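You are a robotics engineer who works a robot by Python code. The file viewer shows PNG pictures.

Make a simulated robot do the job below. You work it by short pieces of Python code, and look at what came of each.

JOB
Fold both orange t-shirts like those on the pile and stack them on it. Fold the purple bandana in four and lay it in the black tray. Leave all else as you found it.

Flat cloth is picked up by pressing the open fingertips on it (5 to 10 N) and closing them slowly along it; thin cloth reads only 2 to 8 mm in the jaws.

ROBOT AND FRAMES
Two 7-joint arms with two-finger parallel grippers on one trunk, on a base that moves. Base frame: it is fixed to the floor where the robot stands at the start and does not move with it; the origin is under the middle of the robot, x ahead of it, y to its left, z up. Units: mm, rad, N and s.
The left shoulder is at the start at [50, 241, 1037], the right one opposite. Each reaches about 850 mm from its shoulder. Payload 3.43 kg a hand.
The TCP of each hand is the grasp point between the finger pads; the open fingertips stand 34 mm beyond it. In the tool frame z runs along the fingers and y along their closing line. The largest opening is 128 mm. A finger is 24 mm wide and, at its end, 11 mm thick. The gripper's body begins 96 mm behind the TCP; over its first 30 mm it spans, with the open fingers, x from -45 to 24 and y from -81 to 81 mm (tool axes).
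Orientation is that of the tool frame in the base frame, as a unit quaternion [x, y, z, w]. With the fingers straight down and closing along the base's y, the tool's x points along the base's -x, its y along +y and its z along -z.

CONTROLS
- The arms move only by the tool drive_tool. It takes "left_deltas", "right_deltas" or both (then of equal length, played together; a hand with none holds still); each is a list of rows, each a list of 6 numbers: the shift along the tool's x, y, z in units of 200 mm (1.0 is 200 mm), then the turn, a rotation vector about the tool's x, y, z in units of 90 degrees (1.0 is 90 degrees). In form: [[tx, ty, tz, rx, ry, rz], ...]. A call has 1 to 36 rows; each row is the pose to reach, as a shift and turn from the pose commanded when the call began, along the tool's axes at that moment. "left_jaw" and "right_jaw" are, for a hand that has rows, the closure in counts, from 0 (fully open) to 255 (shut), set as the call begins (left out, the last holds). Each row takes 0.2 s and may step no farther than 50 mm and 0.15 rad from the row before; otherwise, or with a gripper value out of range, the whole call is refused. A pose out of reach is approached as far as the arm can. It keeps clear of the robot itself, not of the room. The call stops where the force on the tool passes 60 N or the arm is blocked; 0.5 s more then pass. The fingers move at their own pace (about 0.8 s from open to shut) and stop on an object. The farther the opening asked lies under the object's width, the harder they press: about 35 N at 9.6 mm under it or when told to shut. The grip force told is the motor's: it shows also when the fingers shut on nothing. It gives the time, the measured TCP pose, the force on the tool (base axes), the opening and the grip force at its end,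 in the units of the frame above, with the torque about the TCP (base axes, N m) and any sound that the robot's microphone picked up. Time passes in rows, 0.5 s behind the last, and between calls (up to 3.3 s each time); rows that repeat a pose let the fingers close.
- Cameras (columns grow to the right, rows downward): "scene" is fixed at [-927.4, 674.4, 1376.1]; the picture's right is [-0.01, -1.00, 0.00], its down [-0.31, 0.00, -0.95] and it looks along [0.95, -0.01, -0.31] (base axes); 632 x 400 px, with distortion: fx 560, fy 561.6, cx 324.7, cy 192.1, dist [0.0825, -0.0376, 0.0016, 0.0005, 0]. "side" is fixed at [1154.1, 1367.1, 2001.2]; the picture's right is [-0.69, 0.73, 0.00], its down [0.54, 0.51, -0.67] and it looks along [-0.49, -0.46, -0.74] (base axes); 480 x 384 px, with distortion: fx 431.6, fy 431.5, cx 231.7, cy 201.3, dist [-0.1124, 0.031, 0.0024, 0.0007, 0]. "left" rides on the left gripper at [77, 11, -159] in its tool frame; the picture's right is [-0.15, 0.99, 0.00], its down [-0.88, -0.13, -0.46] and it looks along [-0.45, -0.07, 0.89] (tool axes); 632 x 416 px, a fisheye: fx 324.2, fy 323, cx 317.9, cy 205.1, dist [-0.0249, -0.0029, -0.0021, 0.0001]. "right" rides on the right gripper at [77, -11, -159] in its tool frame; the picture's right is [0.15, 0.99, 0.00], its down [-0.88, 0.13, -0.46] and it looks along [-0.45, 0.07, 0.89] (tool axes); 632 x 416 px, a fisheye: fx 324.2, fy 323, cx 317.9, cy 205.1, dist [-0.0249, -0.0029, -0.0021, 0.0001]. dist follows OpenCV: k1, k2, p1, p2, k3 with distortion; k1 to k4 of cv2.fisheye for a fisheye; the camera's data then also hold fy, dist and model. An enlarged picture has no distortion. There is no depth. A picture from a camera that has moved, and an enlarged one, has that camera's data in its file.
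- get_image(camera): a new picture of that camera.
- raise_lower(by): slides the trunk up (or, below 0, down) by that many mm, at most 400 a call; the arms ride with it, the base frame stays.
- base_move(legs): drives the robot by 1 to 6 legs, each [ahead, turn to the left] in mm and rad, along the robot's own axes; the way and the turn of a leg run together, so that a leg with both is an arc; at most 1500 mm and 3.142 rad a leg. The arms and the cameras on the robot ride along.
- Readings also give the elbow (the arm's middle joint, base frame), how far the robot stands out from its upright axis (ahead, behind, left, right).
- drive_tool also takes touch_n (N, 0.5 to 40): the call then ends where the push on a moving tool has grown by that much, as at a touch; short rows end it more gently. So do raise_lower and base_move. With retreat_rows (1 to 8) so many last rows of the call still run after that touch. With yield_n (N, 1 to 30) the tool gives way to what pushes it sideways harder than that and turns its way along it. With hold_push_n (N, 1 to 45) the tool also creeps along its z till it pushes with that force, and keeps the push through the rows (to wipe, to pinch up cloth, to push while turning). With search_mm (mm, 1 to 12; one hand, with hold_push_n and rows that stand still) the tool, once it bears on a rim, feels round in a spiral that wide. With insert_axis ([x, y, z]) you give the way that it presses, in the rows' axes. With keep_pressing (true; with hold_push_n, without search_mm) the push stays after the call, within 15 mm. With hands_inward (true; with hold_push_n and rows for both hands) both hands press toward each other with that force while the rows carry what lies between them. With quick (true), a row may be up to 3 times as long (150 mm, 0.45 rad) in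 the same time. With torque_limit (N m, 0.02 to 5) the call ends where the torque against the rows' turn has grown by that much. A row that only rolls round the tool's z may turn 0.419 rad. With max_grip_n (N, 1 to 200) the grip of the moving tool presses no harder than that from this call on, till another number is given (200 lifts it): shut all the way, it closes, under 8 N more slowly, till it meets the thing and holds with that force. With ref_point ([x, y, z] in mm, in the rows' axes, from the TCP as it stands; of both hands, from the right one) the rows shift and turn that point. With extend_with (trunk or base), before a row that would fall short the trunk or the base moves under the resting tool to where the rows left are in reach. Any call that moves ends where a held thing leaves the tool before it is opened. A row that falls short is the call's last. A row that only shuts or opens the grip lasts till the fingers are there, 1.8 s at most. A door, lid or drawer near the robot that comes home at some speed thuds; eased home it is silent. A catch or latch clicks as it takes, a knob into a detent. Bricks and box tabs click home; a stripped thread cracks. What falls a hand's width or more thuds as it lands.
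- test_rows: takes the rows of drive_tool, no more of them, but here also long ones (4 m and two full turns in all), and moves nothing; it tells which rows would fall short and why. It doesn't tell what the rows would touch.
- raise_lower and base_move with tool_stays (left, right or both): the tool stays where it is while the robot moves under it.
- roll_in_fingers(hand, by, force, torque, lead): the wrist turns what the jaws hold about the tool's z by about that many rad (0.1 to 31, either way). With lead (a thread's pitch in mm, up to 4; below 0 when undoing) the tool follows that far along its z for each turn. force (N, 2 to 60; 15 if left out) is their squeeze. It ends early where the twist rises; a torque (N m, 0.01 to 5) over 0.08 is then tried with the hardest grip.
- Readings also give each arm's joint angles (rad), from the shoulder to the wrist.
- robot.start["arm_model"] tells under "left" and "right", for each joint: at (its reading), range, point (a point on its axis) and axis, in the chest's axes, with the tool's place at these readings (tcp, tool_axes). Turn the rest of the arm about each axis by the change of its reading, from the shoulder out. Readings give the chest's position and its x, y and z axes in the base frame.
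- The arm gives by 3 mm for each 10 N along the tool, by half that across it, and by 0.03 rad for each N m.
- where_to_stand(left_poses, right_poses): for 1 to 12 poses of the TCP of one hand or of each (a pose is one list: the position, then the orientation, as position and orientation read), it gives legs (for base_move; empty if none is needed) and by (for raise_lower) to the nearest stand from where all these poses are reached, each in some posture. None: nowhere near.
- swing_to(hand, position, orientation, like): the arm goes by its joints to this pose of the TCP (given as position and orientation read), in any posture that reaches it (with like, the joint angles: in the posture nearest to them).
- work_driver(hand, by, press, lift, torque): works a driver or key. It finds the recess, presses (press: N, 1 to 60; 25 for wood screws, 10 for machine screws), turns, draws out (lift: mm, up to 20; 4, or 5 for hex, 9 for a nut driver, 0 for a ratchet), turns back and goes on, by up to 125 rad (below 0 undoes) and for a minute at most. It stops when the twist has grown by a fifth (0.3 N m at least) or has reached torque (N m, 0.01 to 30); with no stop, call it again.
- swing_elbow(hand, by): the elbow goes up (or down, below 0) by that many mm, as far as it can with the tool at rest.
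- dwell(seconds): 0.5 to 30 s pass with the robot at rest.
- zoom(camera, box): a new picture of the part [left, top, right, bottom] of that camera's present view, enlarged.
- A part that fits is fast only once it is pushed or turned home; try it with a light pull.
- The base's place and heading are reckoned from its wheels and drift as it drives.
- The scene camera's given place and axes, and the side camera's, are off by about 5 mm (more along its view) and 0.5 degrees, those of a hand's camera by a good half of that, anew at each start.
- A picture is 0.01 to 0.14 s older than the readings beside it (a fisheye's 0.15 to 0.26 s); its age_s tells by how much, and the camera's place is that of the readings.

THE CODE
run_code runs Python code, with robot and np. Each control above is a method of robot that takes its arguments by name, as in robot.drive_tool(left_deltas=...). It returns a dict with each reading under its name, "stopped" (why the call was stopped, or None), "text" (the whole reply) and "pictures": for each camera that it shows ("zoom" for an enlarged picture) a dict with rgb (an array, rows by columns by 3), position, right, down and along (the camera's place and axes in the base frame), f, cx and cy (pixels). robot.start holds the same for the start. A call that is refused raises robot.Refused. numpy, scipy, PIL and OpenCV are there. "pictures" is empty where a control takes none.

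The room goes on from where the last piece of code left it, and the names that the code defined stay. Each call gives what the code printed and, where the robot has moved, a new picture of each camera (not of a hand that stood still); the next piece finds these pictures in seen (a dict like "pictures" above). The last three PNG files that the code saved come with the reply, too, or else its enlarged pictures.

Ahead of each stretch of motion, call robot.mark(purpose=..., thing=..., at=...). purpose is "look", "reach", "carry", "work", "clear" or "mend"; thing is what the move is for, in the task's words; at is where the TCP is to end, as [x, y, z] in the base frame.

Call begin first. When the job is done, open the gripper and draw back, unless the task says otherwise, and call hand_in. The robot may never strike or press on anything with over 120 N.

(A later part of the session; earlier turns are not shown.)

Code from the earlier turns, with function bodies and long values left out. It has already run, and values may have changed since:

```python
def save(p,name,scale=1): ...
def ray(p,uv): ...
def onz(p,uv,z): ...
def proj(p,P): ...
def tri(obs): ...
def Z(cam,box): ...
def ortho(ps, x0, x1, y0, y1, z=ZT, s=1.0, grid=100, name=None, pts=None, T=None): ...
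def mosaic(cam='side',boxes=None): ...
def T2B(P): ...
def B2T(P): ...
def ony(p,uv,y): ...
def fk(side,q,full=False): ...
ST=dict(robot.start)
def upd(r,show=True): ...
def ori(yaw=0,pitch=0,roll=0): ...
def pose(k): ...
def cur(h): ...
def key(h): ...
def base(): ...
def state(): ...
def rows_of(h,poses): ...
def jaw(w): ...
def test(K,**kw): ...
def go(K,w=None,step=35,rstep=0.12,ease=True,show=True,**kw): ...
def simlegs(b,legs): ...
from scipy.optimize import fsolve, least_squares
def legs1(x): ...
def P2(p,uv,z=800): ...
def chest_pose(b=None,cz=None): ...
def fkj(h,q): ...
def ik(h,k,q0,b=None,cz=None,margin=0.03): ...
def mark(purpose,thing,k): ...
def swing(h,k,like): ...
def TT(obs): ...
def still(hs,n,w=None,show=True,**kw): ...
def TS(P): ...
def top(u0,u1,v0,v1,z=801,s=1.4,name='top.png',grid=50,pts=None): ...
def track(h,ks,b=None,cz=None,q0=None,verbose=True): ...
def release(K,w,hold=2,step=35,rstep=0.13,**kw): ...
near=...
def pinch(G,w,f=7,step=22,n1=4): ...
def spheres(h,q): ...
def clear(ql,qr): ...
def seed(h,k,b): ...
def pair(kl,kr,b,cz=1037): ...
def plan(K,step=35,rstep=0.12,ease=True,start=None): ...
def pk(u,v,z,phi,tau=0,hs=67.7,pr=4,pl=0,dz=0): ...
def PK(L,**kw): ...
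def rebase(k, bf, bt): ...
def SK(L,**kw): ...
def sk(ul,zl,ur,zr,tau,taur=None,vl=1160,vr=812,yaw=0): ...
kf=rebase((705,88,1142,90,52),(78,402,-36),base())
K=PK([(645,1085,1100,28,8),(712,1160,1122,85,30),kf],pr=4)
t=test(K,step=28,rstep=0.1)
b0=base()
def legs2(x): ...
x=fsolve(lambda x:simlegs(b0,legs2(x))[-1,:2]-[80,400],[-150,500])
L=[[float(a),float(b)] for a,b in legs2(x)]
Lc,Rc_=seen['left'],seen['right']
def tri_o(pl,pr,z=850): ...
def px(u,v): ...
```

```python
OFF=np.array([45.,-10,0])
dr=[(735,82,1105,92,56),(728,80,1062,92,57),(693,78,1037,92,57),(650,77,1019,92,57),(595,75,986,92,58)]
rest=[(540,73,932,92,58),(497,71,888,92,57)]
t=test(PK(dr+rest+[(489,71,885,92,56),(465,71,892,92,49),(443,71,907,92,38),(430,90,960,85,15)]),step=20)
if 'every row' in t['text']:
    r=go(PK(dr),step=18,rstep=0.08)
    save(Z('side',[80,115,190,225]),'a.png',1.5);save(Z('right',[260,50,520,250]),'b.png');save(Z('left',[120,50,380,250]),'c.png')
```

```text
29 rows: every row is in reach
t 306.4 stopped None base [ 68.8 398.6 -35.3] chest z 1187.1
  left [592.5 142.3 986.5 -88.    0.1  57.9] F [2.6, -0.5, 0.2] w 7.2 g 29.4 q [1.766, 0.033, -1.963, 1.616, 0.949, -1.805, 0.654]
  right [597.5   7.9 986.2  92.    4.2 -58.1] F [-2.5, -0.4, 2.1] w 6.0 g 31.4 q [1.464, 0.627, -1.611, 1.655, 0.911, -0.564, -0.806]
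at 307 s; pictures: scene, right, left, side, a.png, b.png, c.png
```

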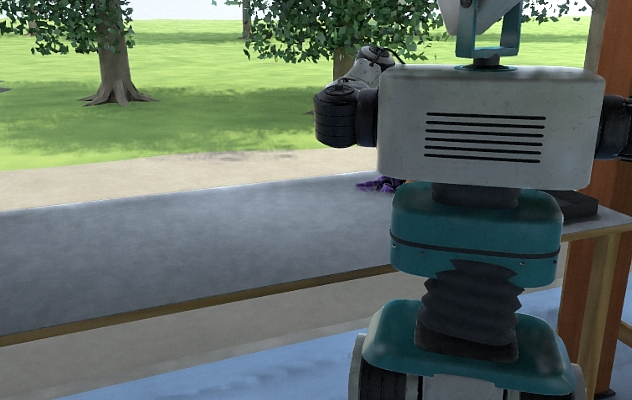

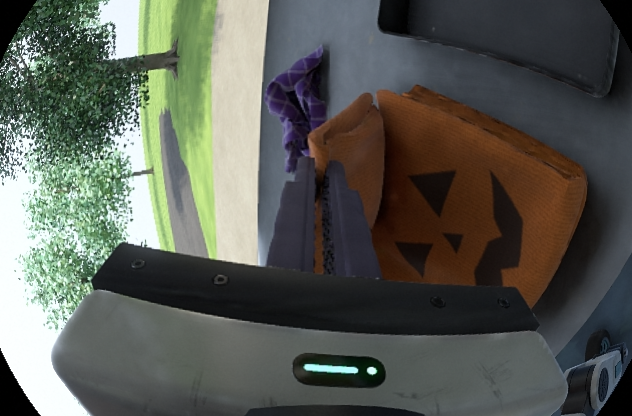

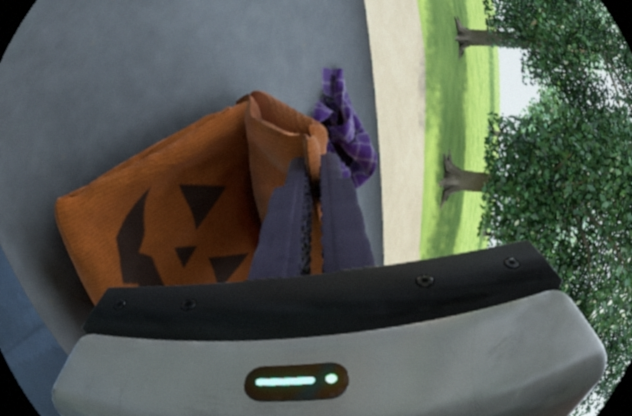

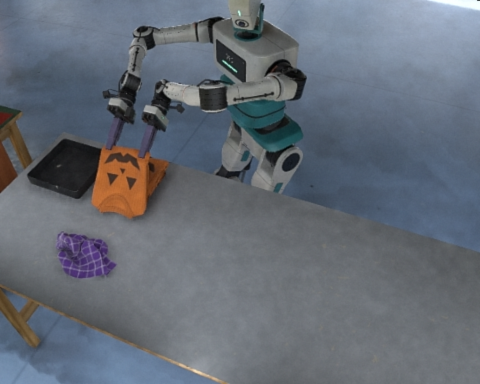

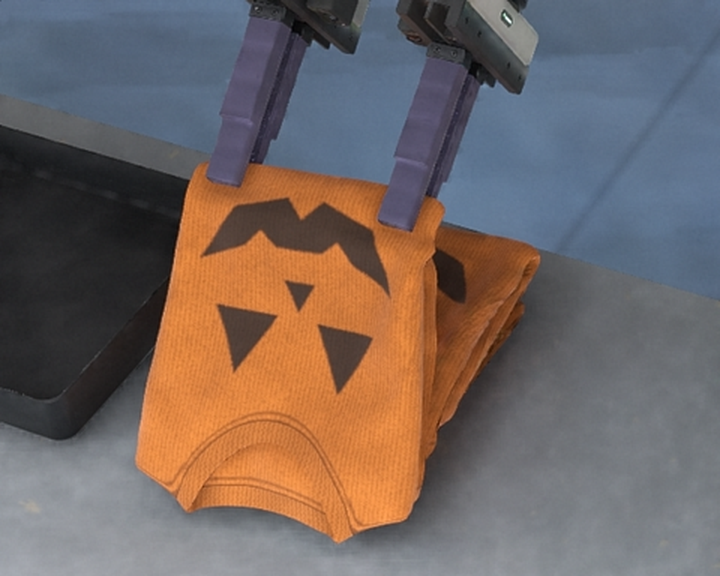

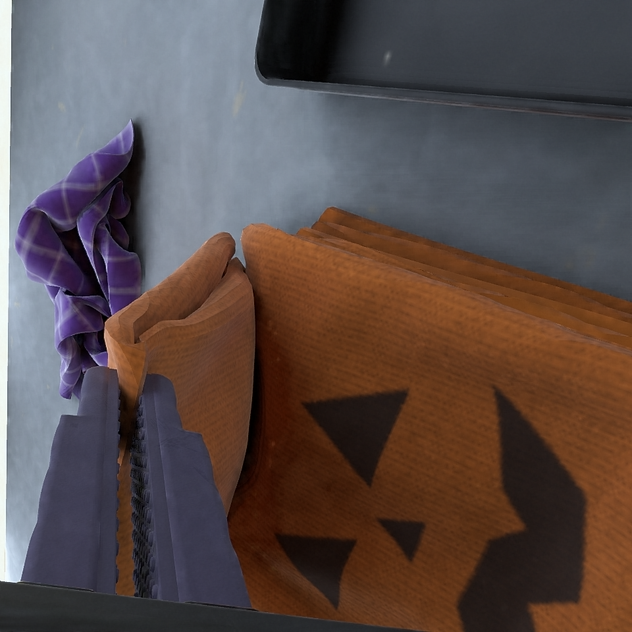

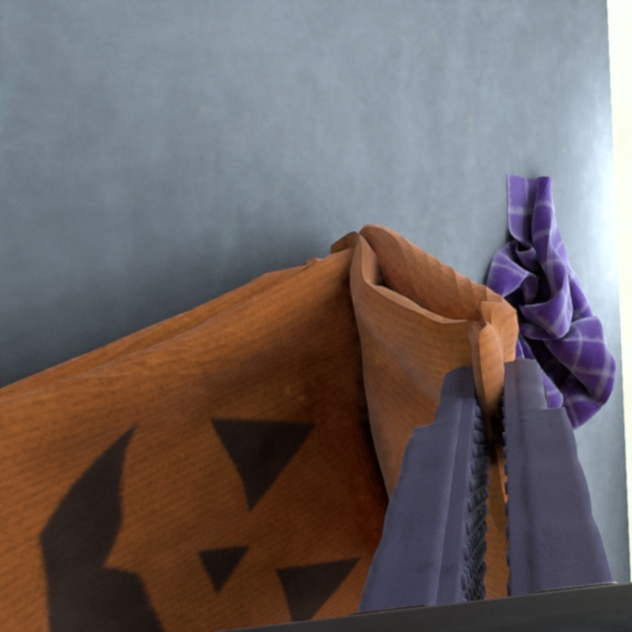

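```python
r=go(PK([(540,73,934,92,58),(494,71,888,92,57)]),step=18,rstep=0.08)
save(Z('side',[80,115,190,225]),'a.png',1.5);save(Z('right',[220,50,480,250]),'b.png');save(Z('left',[170,50,430,250]),'c.png')
```

```text
t 310.2 stopped None base [ 68.8 398.5 -35.3] chest z 1189.8
  left [491.6 138.8 887.5 -88.   -0.2  56.9] F [2.7, -0.6, -0.7] w 7.2 g 30.2 q [1.574, -0.218, -2.079, 1.56, 0.969, -1.859, 0.927]
  right [495.9   3.1 887.4  91.7   3.9 -56.7] F [-2.1, -2.5, 0.4] w 6.0 g 31.1 q [1.157, 0.876, -1.571, 1.909, 0.515, -0.511, -0.644]
at 313 s; pictures: scene, right, left, side, a.png, b.png, c.png
```

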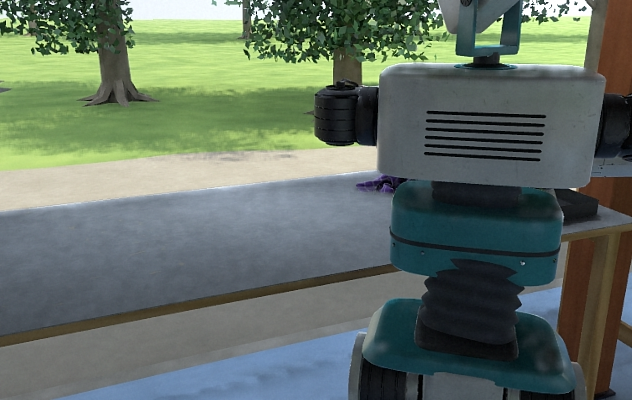

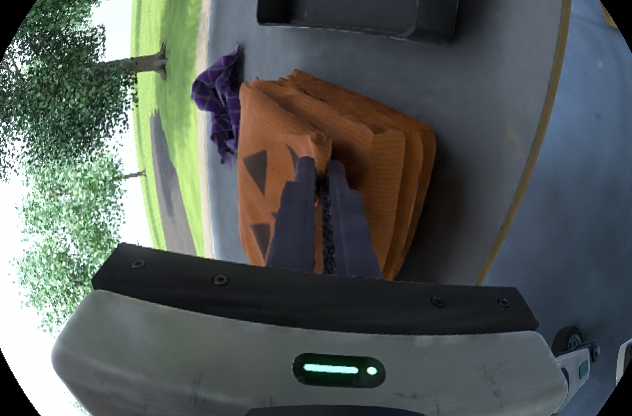

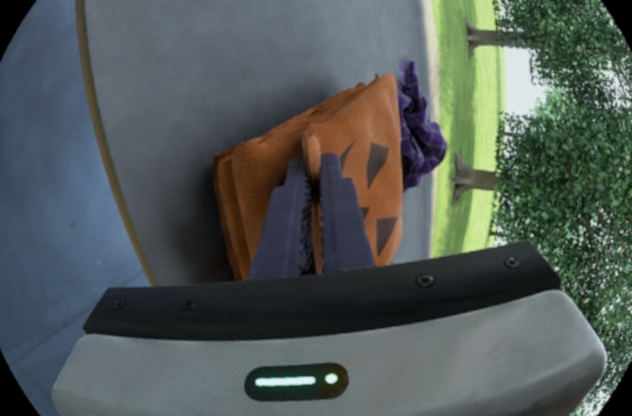

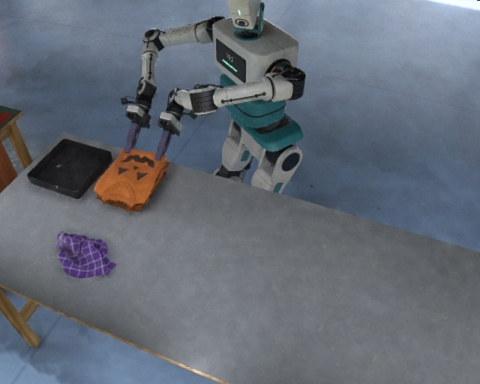

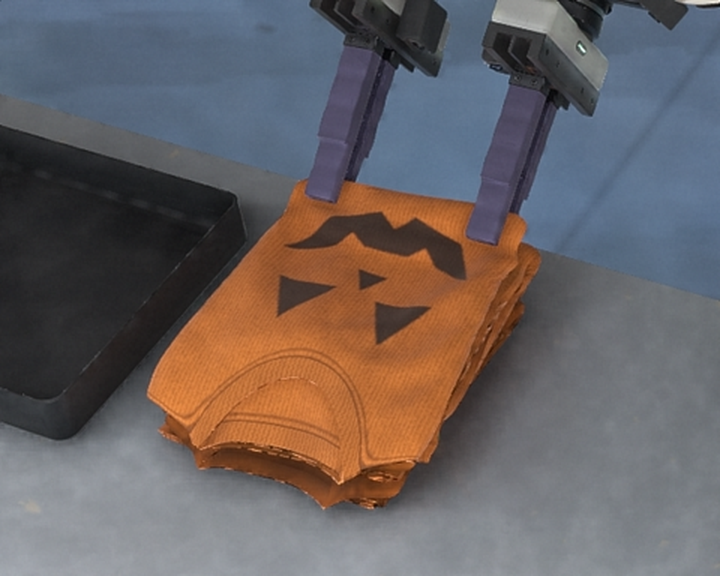

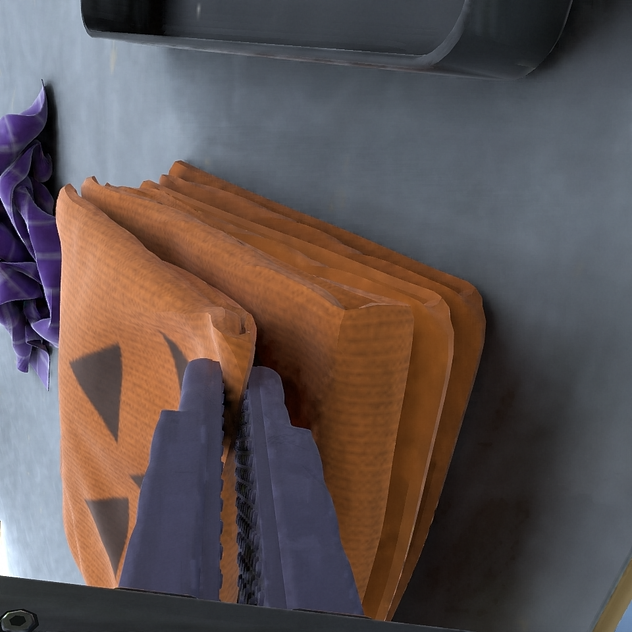

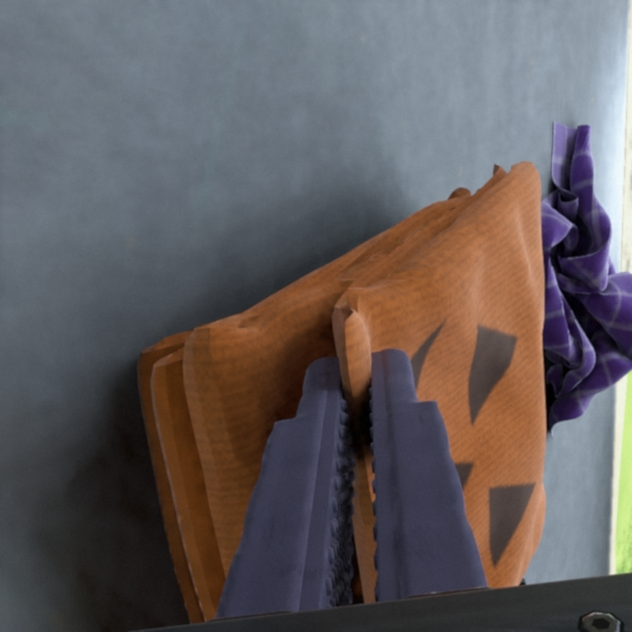

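```python
r=go(PK([(488,71,882,92,56)]),step=8,rstep=0.05,show=False)
K=PK([(464,71,889,92,49),(443,71,904,92,38),(432,95,965,85,12)])
mark('clear','orange t-shirt',K['left'][-1])
r=release(K,22,hold=3,step=20)
save(Z('side',[80,125,190,225]),'a.png',1.5);save(Z('right',[80,50,400,280]),'b.png');save(Z('left',[270,40,590,280]),'c.png')
```

```text
t 318.9 stopped None base [ 68.8 398.5 -35.3] chest z 1187.0
  left [437.7 161.7 965.4 -94.7  -0.2  12.1] F [-0.1, 0.9, -0.2] w 22.2 g 0.0 q [1.705, 0.222, -1.581, 1.742, 1.515, -1.667, 0.471]
  right [425.9  27.2 964.4  85.3   3.8 -11.9] F [-1.1, -1.0, 0.3] w 22.2 g 0.2 q [1.765, 0.593, -1.696, 1.709, 1.669, -1.323, -0.984]
at 319 s; pictures: scene, right, left, side, a.png, b.png, c.png
```

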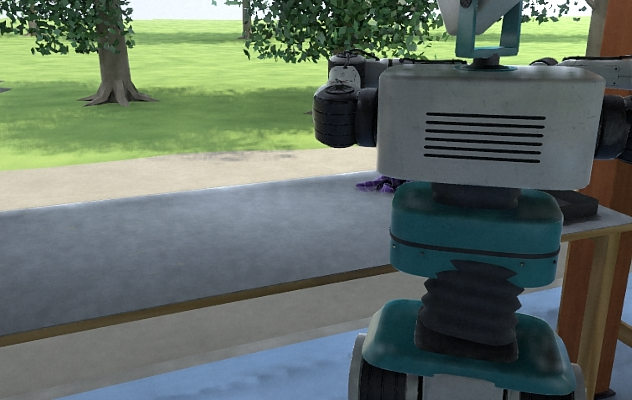

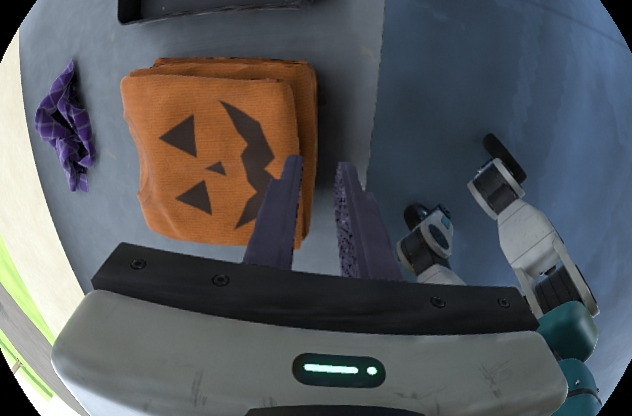

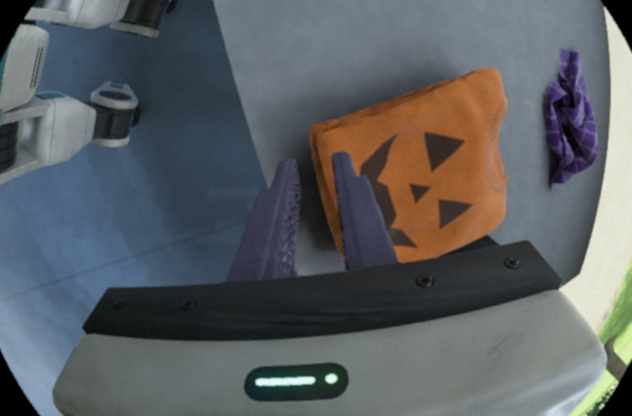

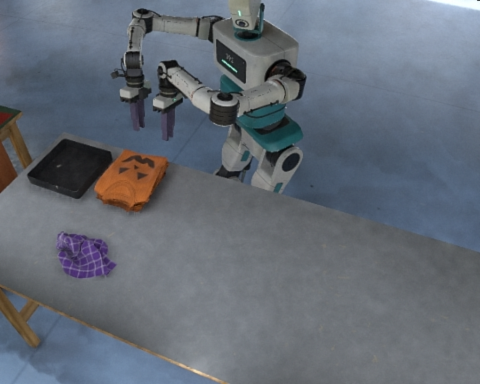

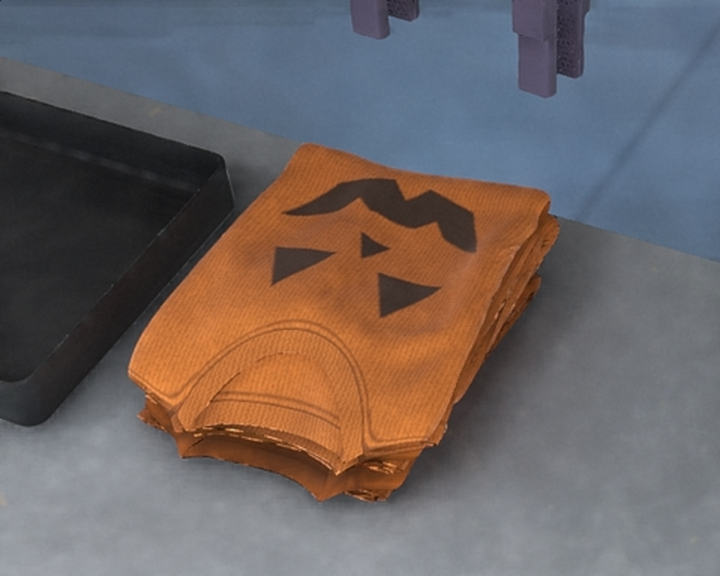

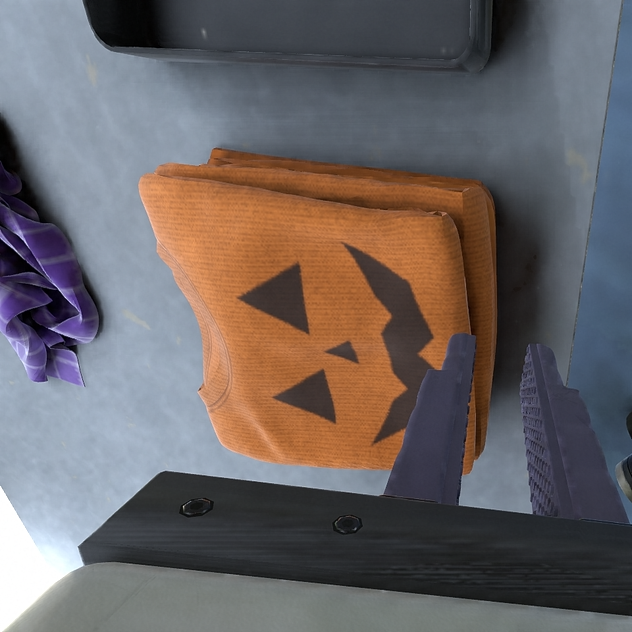

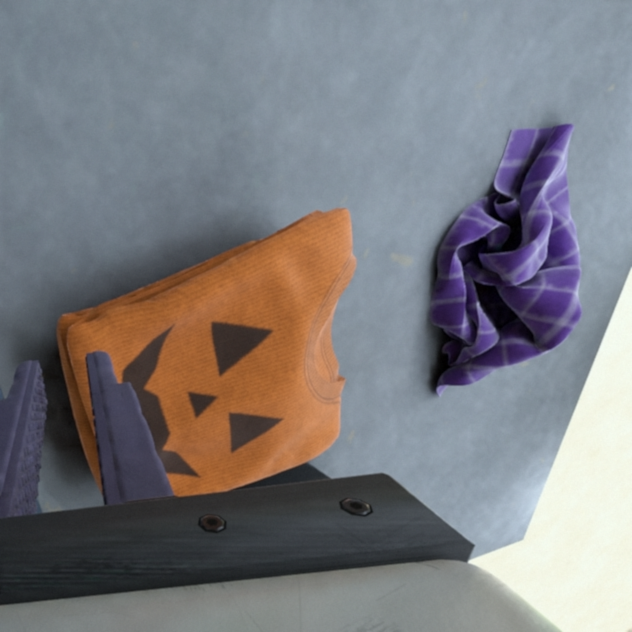

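```python
bs=Z('side',[48,226,123,286]);save(bs,'a.png',2)
bl=Z('left',[505,40,632,195]);save(bl,'b.png',1.5)
br=Z('right',[5,50,135,200]);save(br,'c.png',1.5)
print(bs['rgb'].shape,bl['rgb'].shape,br['rgb'].shape)
```

```text
(384, 480, 3) (632, 632, 3) (632, 632, 3)
at 319 s; pictures: a.png, b.png, c.png
```

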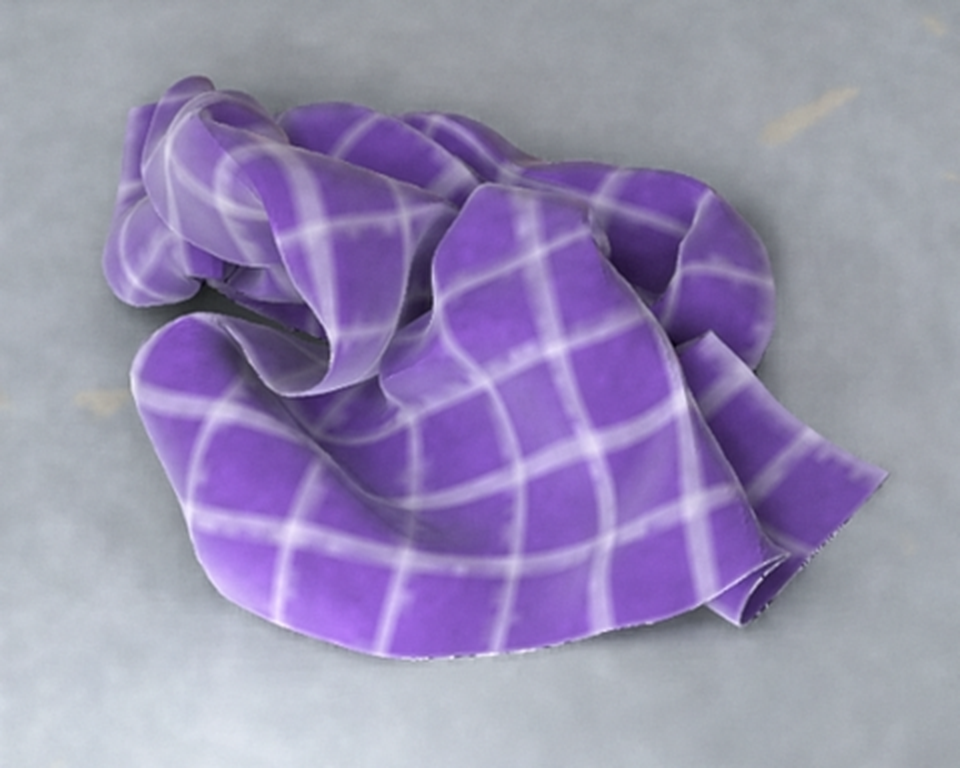

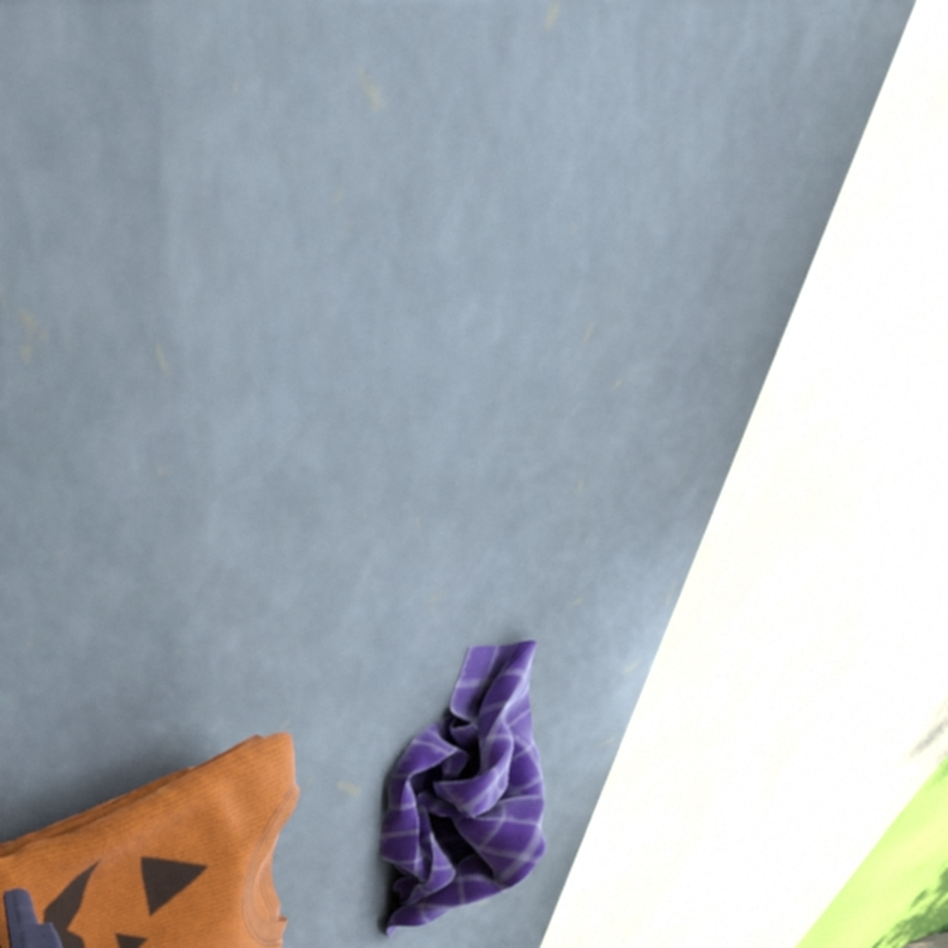

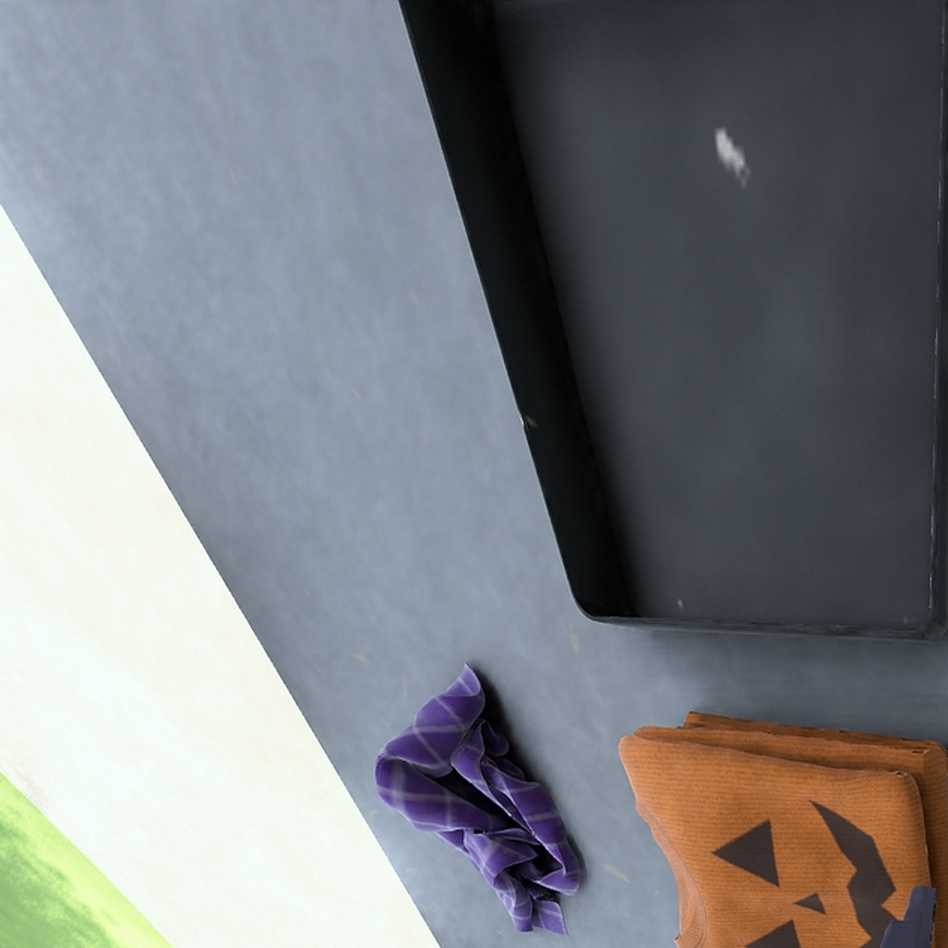

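```python
print('C1',TT([(bs,(788/2,553/2)),(bl,(535/1.5,640/1.5))]),'C2',P2(bs,(887/2,473/2),801),P2(bl,(469/1.5,646/1.5),801),P2(br,(566/1.5,935/1.5),801))
print('C3',TT([(bl,(390/1.5,936/1.5)),(br,(467/1.5,662/1.5))]))
mark('reach','purple bandana',(900,170,930,90))
r=upd(robot.base_move(legs=[[138,0.27]]))
K={'left':[(560,520,965,-90,0,0)],'right':[(890,150,950,85,0,-12)]}
t=test(K)
if 'every row' in t['text'] and not r['stopped']:
    r=go(K)
    br2=Z('right',[150,0,450,260]);save(br2,'a.png',1.5)
    near('right',930,70,z=810,R=180,s=2.5,grid=50)
```

```text
C1 (array([990.5, 191.4, 794.4]), array([5., 5.])) C2 [961.47269636 200.11156753 801.        ] [907.6631421 206.1647254 801.       ] [907.6794565  195.31708072 801.        ]
C3 (array([901.6, -66.2, 791.2]), array([0.2, 0.2]))
t 320.5 stopped None base [186.  336.1 -19.6] chest z 1187.0
  left [609.4 208.6 965.5 -78.9  -0.2  12.2] F [-0.8, 0.5, -0.6] w 22.2 g 0.1 q [1.705, 0.22, -1.581, 1.74, 1.515, -1.669, 0.473]
  right [634.   76.5 964.7 101.1   3.8 -12. ] F [-0.5, -0.6, 0.2] w 22.2 g 0.0 q [1.765, 0.597, -1.695, 1.716, 1.667, -1.321, -0.983]
11 rows: right hand would fall short: row 8, 9, 10, 11 (row 8: the arm would meet the robot's body; short by 11.0 mm and 0.017 rad; no clear posture reaches the last pose from here; it does with the base 200.0 mm ahead and 0.0 to the left and the trunk moved by -150.0; with extend_with the robot looks for a place from which the rows are in reach)
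at 321 s; pictures: scene, right, left, side
```

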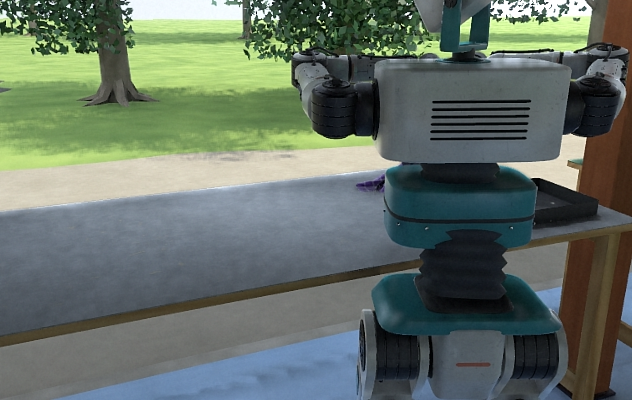

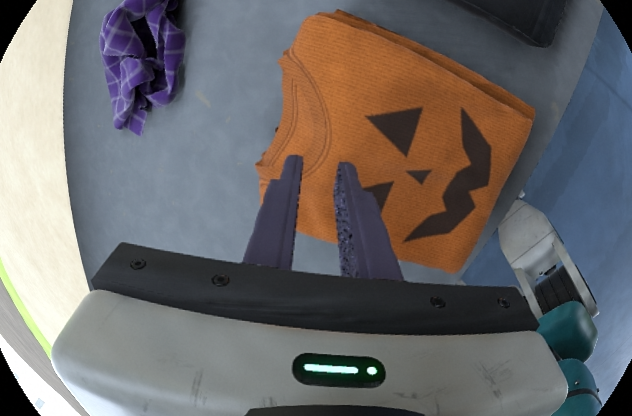

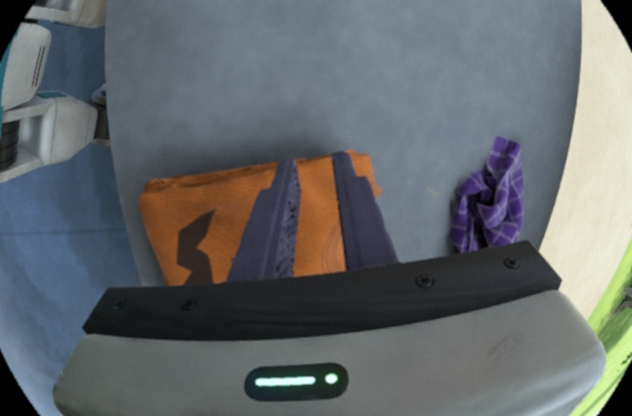

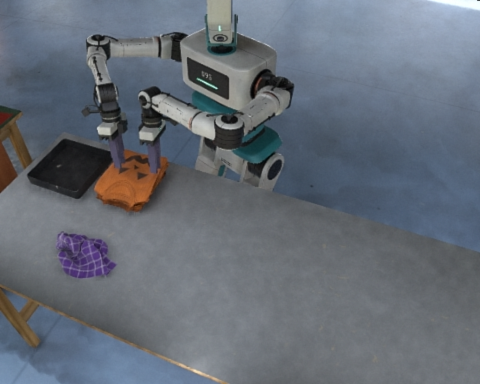

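```python
br2=Z('right',[95,0,200,140]);save(br2,'a.png',1.5)
bl2=Z('left',[440,125,545,255]);save(bl2,'b.png',1.5)
```

```text
at 321 s; pictures: a.png, b.png
```

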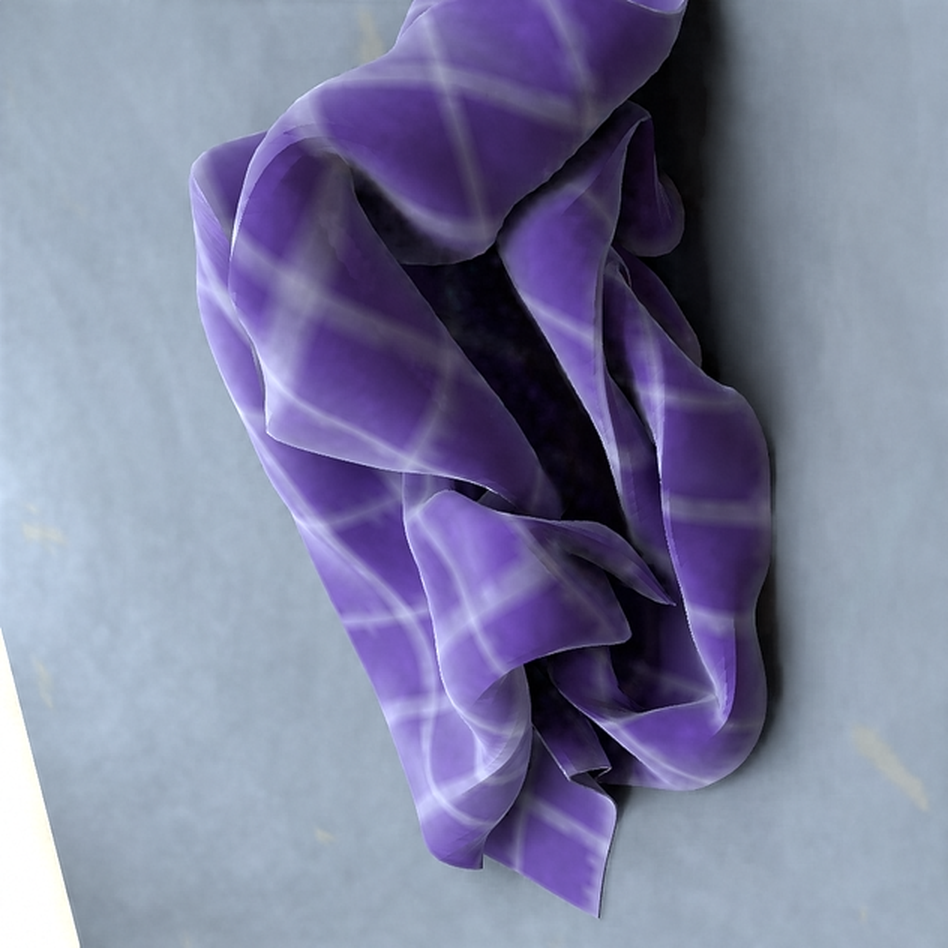

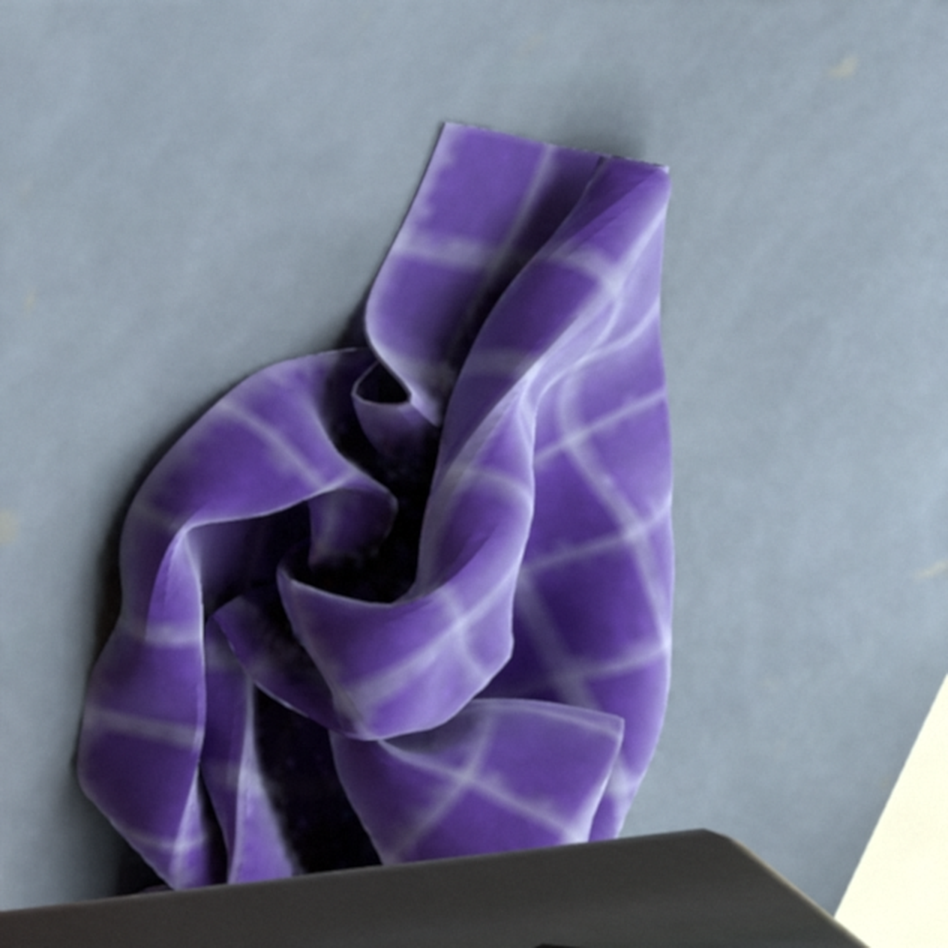

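```python
print('C2',TT([(br2,(599/1.5,917/1.5)),(bl2,(445/1.5,122/1.5))]),P2(br2,[(599/1.5,917/1.5),(615/1.5,810/1.5),(485/1.5,856/1.5)],801).round(),P2(bl2,[(445/1.5,122/1.5),(378/1.5,275/1.5),(600/1.5,155/1.5)],801).round())
mark('reach','purple bandana',(920,185,860,-10,8))
r=upd(robot.base_move(legs=[[18,0.66]]))
K={'left':[(560,600,965,-60,0,0),(560,640,965,-60,0,0)],'right':[(850,270,940,50,5,-4),(920,187,865,-10,8,0)]}
t=test(K)
if 'every row' in t['text'] and not r['stopped']:
    r=go(K,w={'right':30})
    save(Z('right',[200,60,440,260]),'a.png',1.2)
    near('right',920,170,z=801,R=80,s=4)
```

```text
C2 (array([916.3, 208.9, 794.8]), array([0.6, 0.6])) [[910. 205. 801.]
 [904. 165. 801.]
 [952. 200. 801.]] [[911. 210. 801.]
 [905. 176. 801.]
 [955. 203. 801.]]
t 322.8 stopped None base [204.9 334.7  19.3] chest z 1187.0
  left [614.4 497.9 965.8 -40.3  -0.2  12.2] F [0.5, 0.7, -0.7] w 22.2 g 0.1 q [1.705, 0.22, -1.58, 1.74, 1.515, -1.669, 0.471]
  right [716.3 409.3 964.7 139.7   3.8 -12.1] F [-0.4, -1.2, 0.3] w 22.2 g 0.1 q [1.765, 0.599, -1.695, 1.714, 1.667, -1.323, -0.984]
24 rows: every row is in reach
t 328.1 stopped None base [204.9 334.7  19.3] chest z 1187.6
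  left [559.8 640.  964.7 -59.9   0.1   0.4] F [-1.0, 0.2, -1.2] w 22.2 g 0.1 q [1.641, 0.744, -1.506, 1.887, 1.649, -1.658, -0.234]
  right [920.4 186.8 865.2  -9.9   7.8   0.2] F [-0.7, -0.4, 0.5] w 30.0 g 0.0 q [1.602, 0.677, -1.854, 0.983, 1.637, -1.271, 0.817]
at 328 s; pictures: scene, right, left, side, a.png, right_o.png
```

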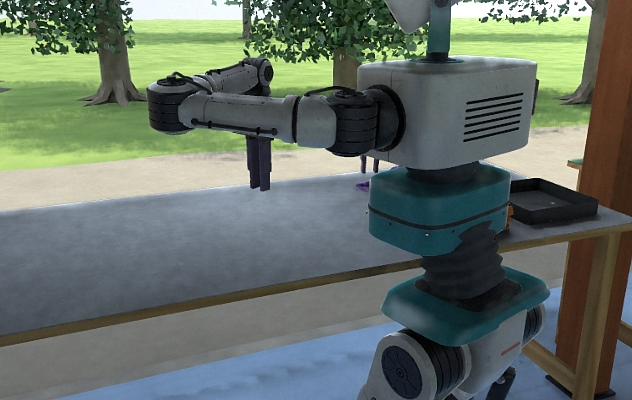

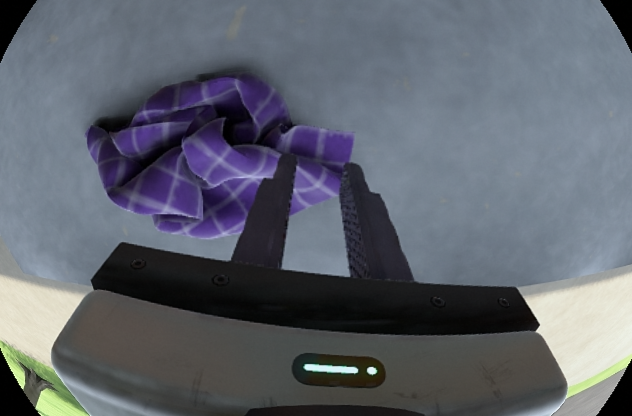

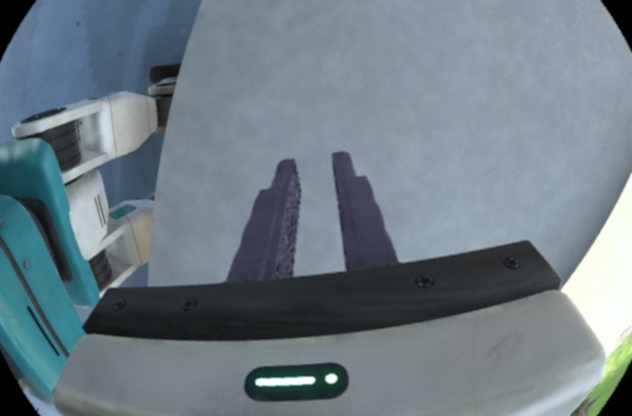

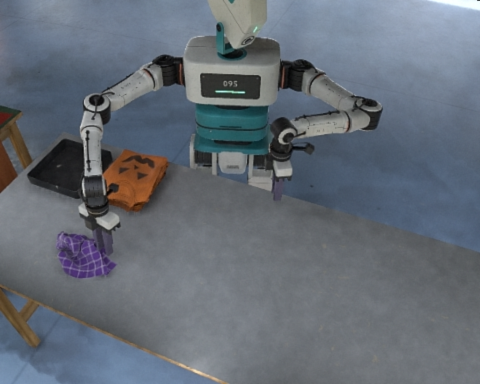

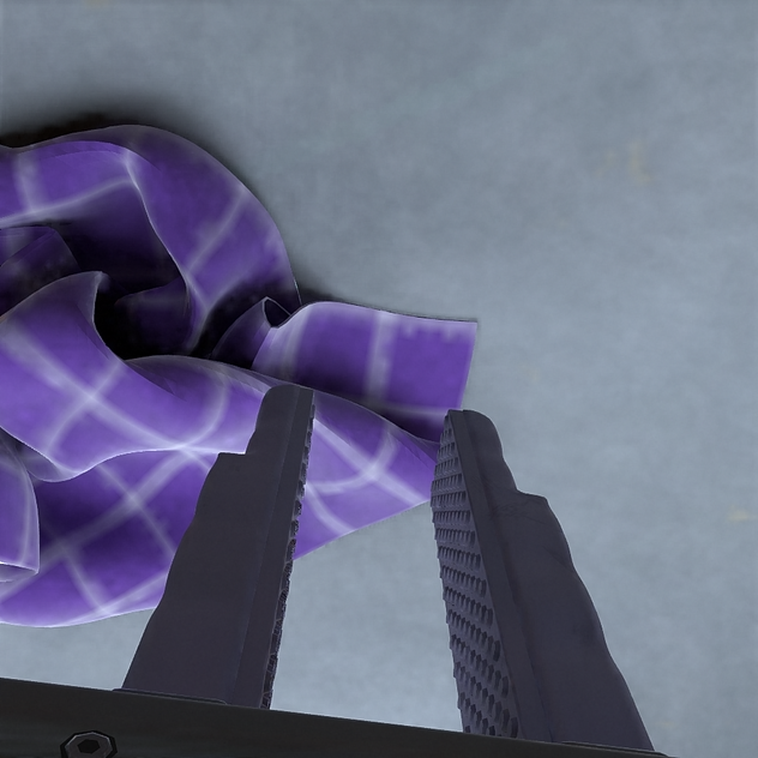

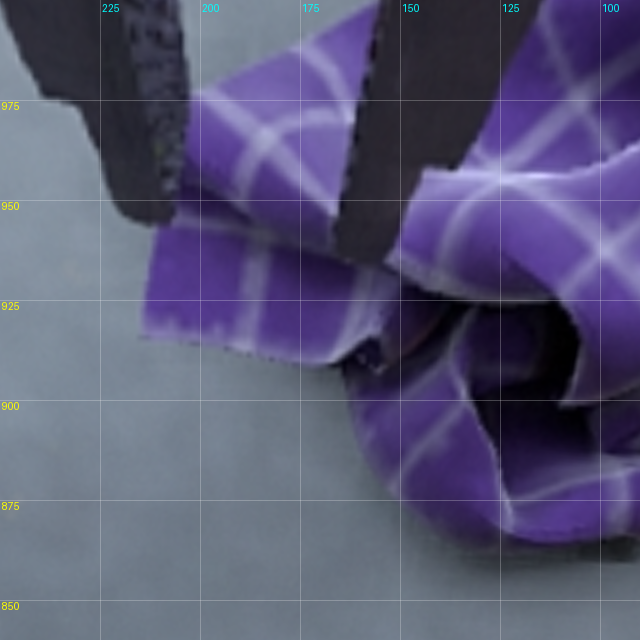

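```python
g=(925.5,195,804,-9,3)
t=test({'right':[g]})
mark('reach','purple bandana',g)
if 'every row' in t['text']:
    r=pinch({'right':g},28,step=18)
    save(Z('right',[220,80,420,240]),'a.png',1.2);save(Z('side',[60,220,140,284]),'b.png',1.5)
```

```text
2 rows: every row is in reach
pressed [(np.float64(802.3), 5.8)]
t 332.4 stopped None base [204.9 334.7  19.3] chest z 1187.5
  left [559.3 640.1 964.9 -59.9   0.1   0.4] F [-0.7, 1.2, -0.5] w 22.2 g 0.1 q [1.641, 0.744, -1.506, 1.887, 1.649, -1.658, -0.234]
  right [926.1 195.7 802.3  -9.2   3.3  -0. ] F [0.4, -0.2, 6.2] w 0.0 g 21.4 q [1.435, 0.499, -1.787, 0.613, 1.7, -1.265, 0.611]
at 332 s; pictures: scene, right, side, a.png, b.png
```

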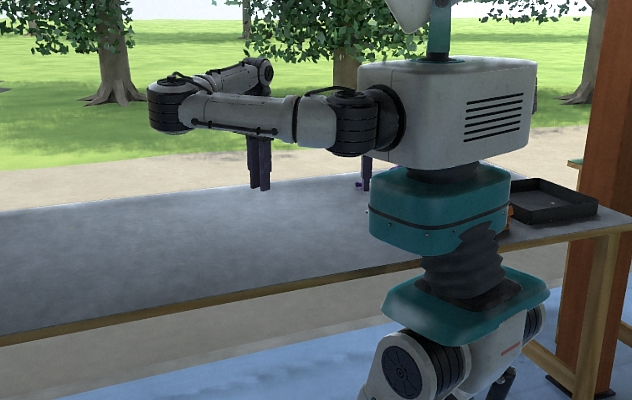

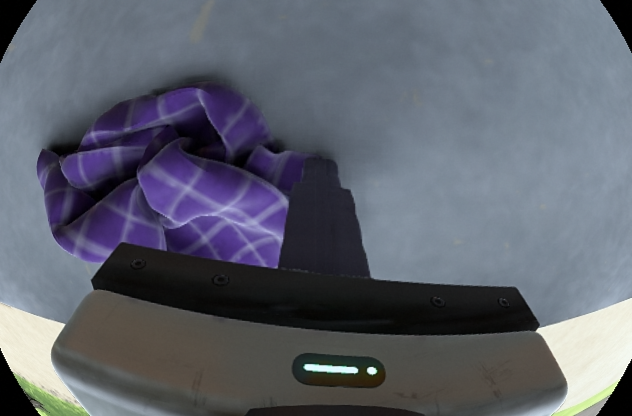

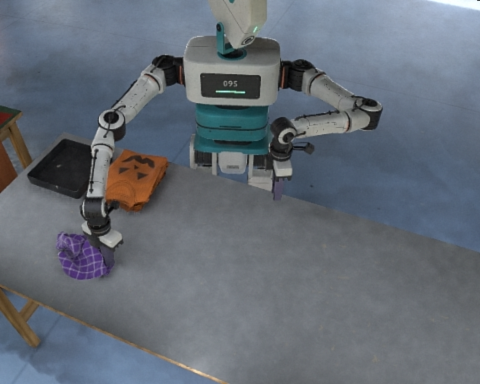

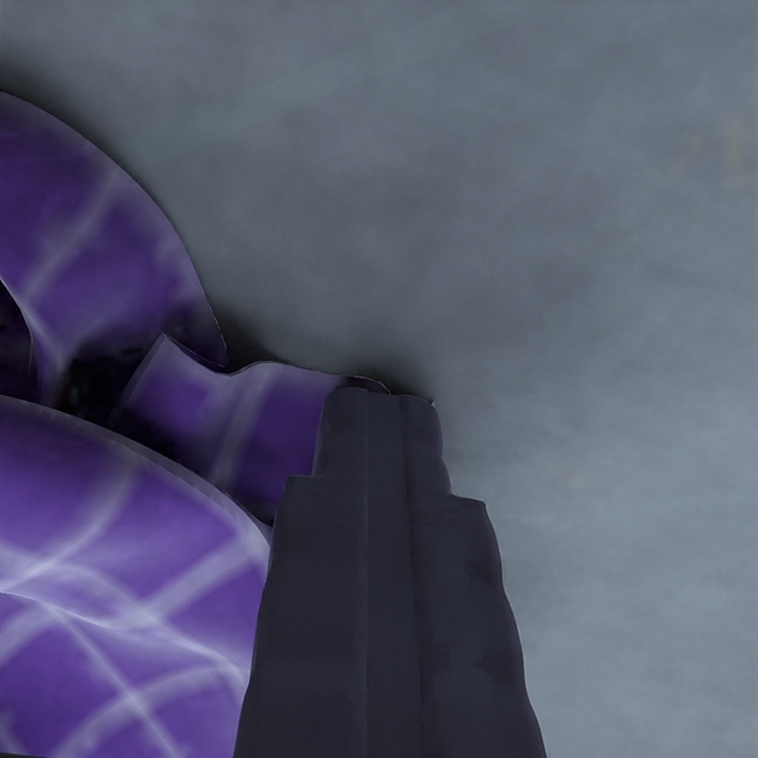

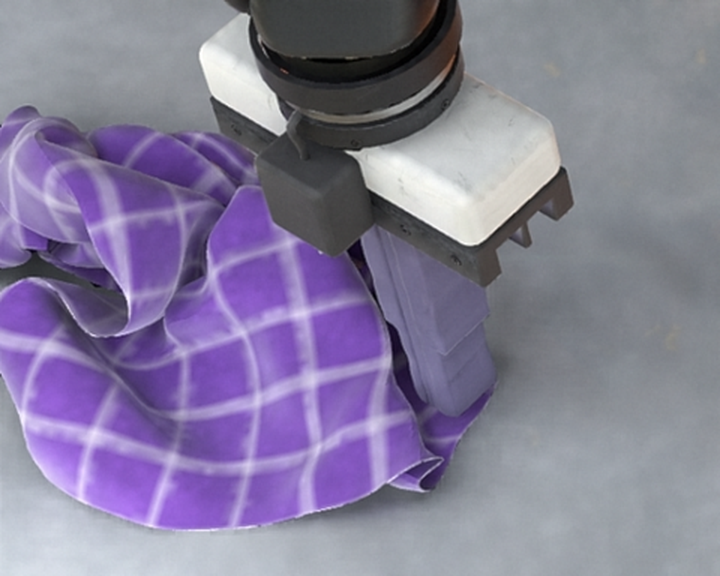

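```python
mark('mend','purple bandana',(925,197,835,-9,3))
r=go({'right':[(922,197,835,-9,3)]},step=18)
save(Z('right',[220,80,420,240]),'a.png',1.2);save(Z('side',[60,220,140,284]),'b.png',1.5);near('right',920,170,z=801,R=80,s=4)
```

```text
t 333.3 stopped None base [204.9 334.7  19.3] chest z 1187.5
  left [559.8 640.  964.8 -59.9   0.1   0.4] F [-0.6, 0.7, 0.3] w 22.2 g 0.1 q [1.642, 0.744, -1.506, 1.887, 1.649, -1.658, -0.234]
  right [921.  197.3 831.1  -9.2   2.6  -0. ] F [-0.3, -0.9, -0.1] w 0.0 g 21.6 q [1.491, 0.546, -1.775, 0.712, 1.684, -1.319, 0.66]
at 333 s; pictures: scene, right, side, a.png, b.png, right_o.png
```

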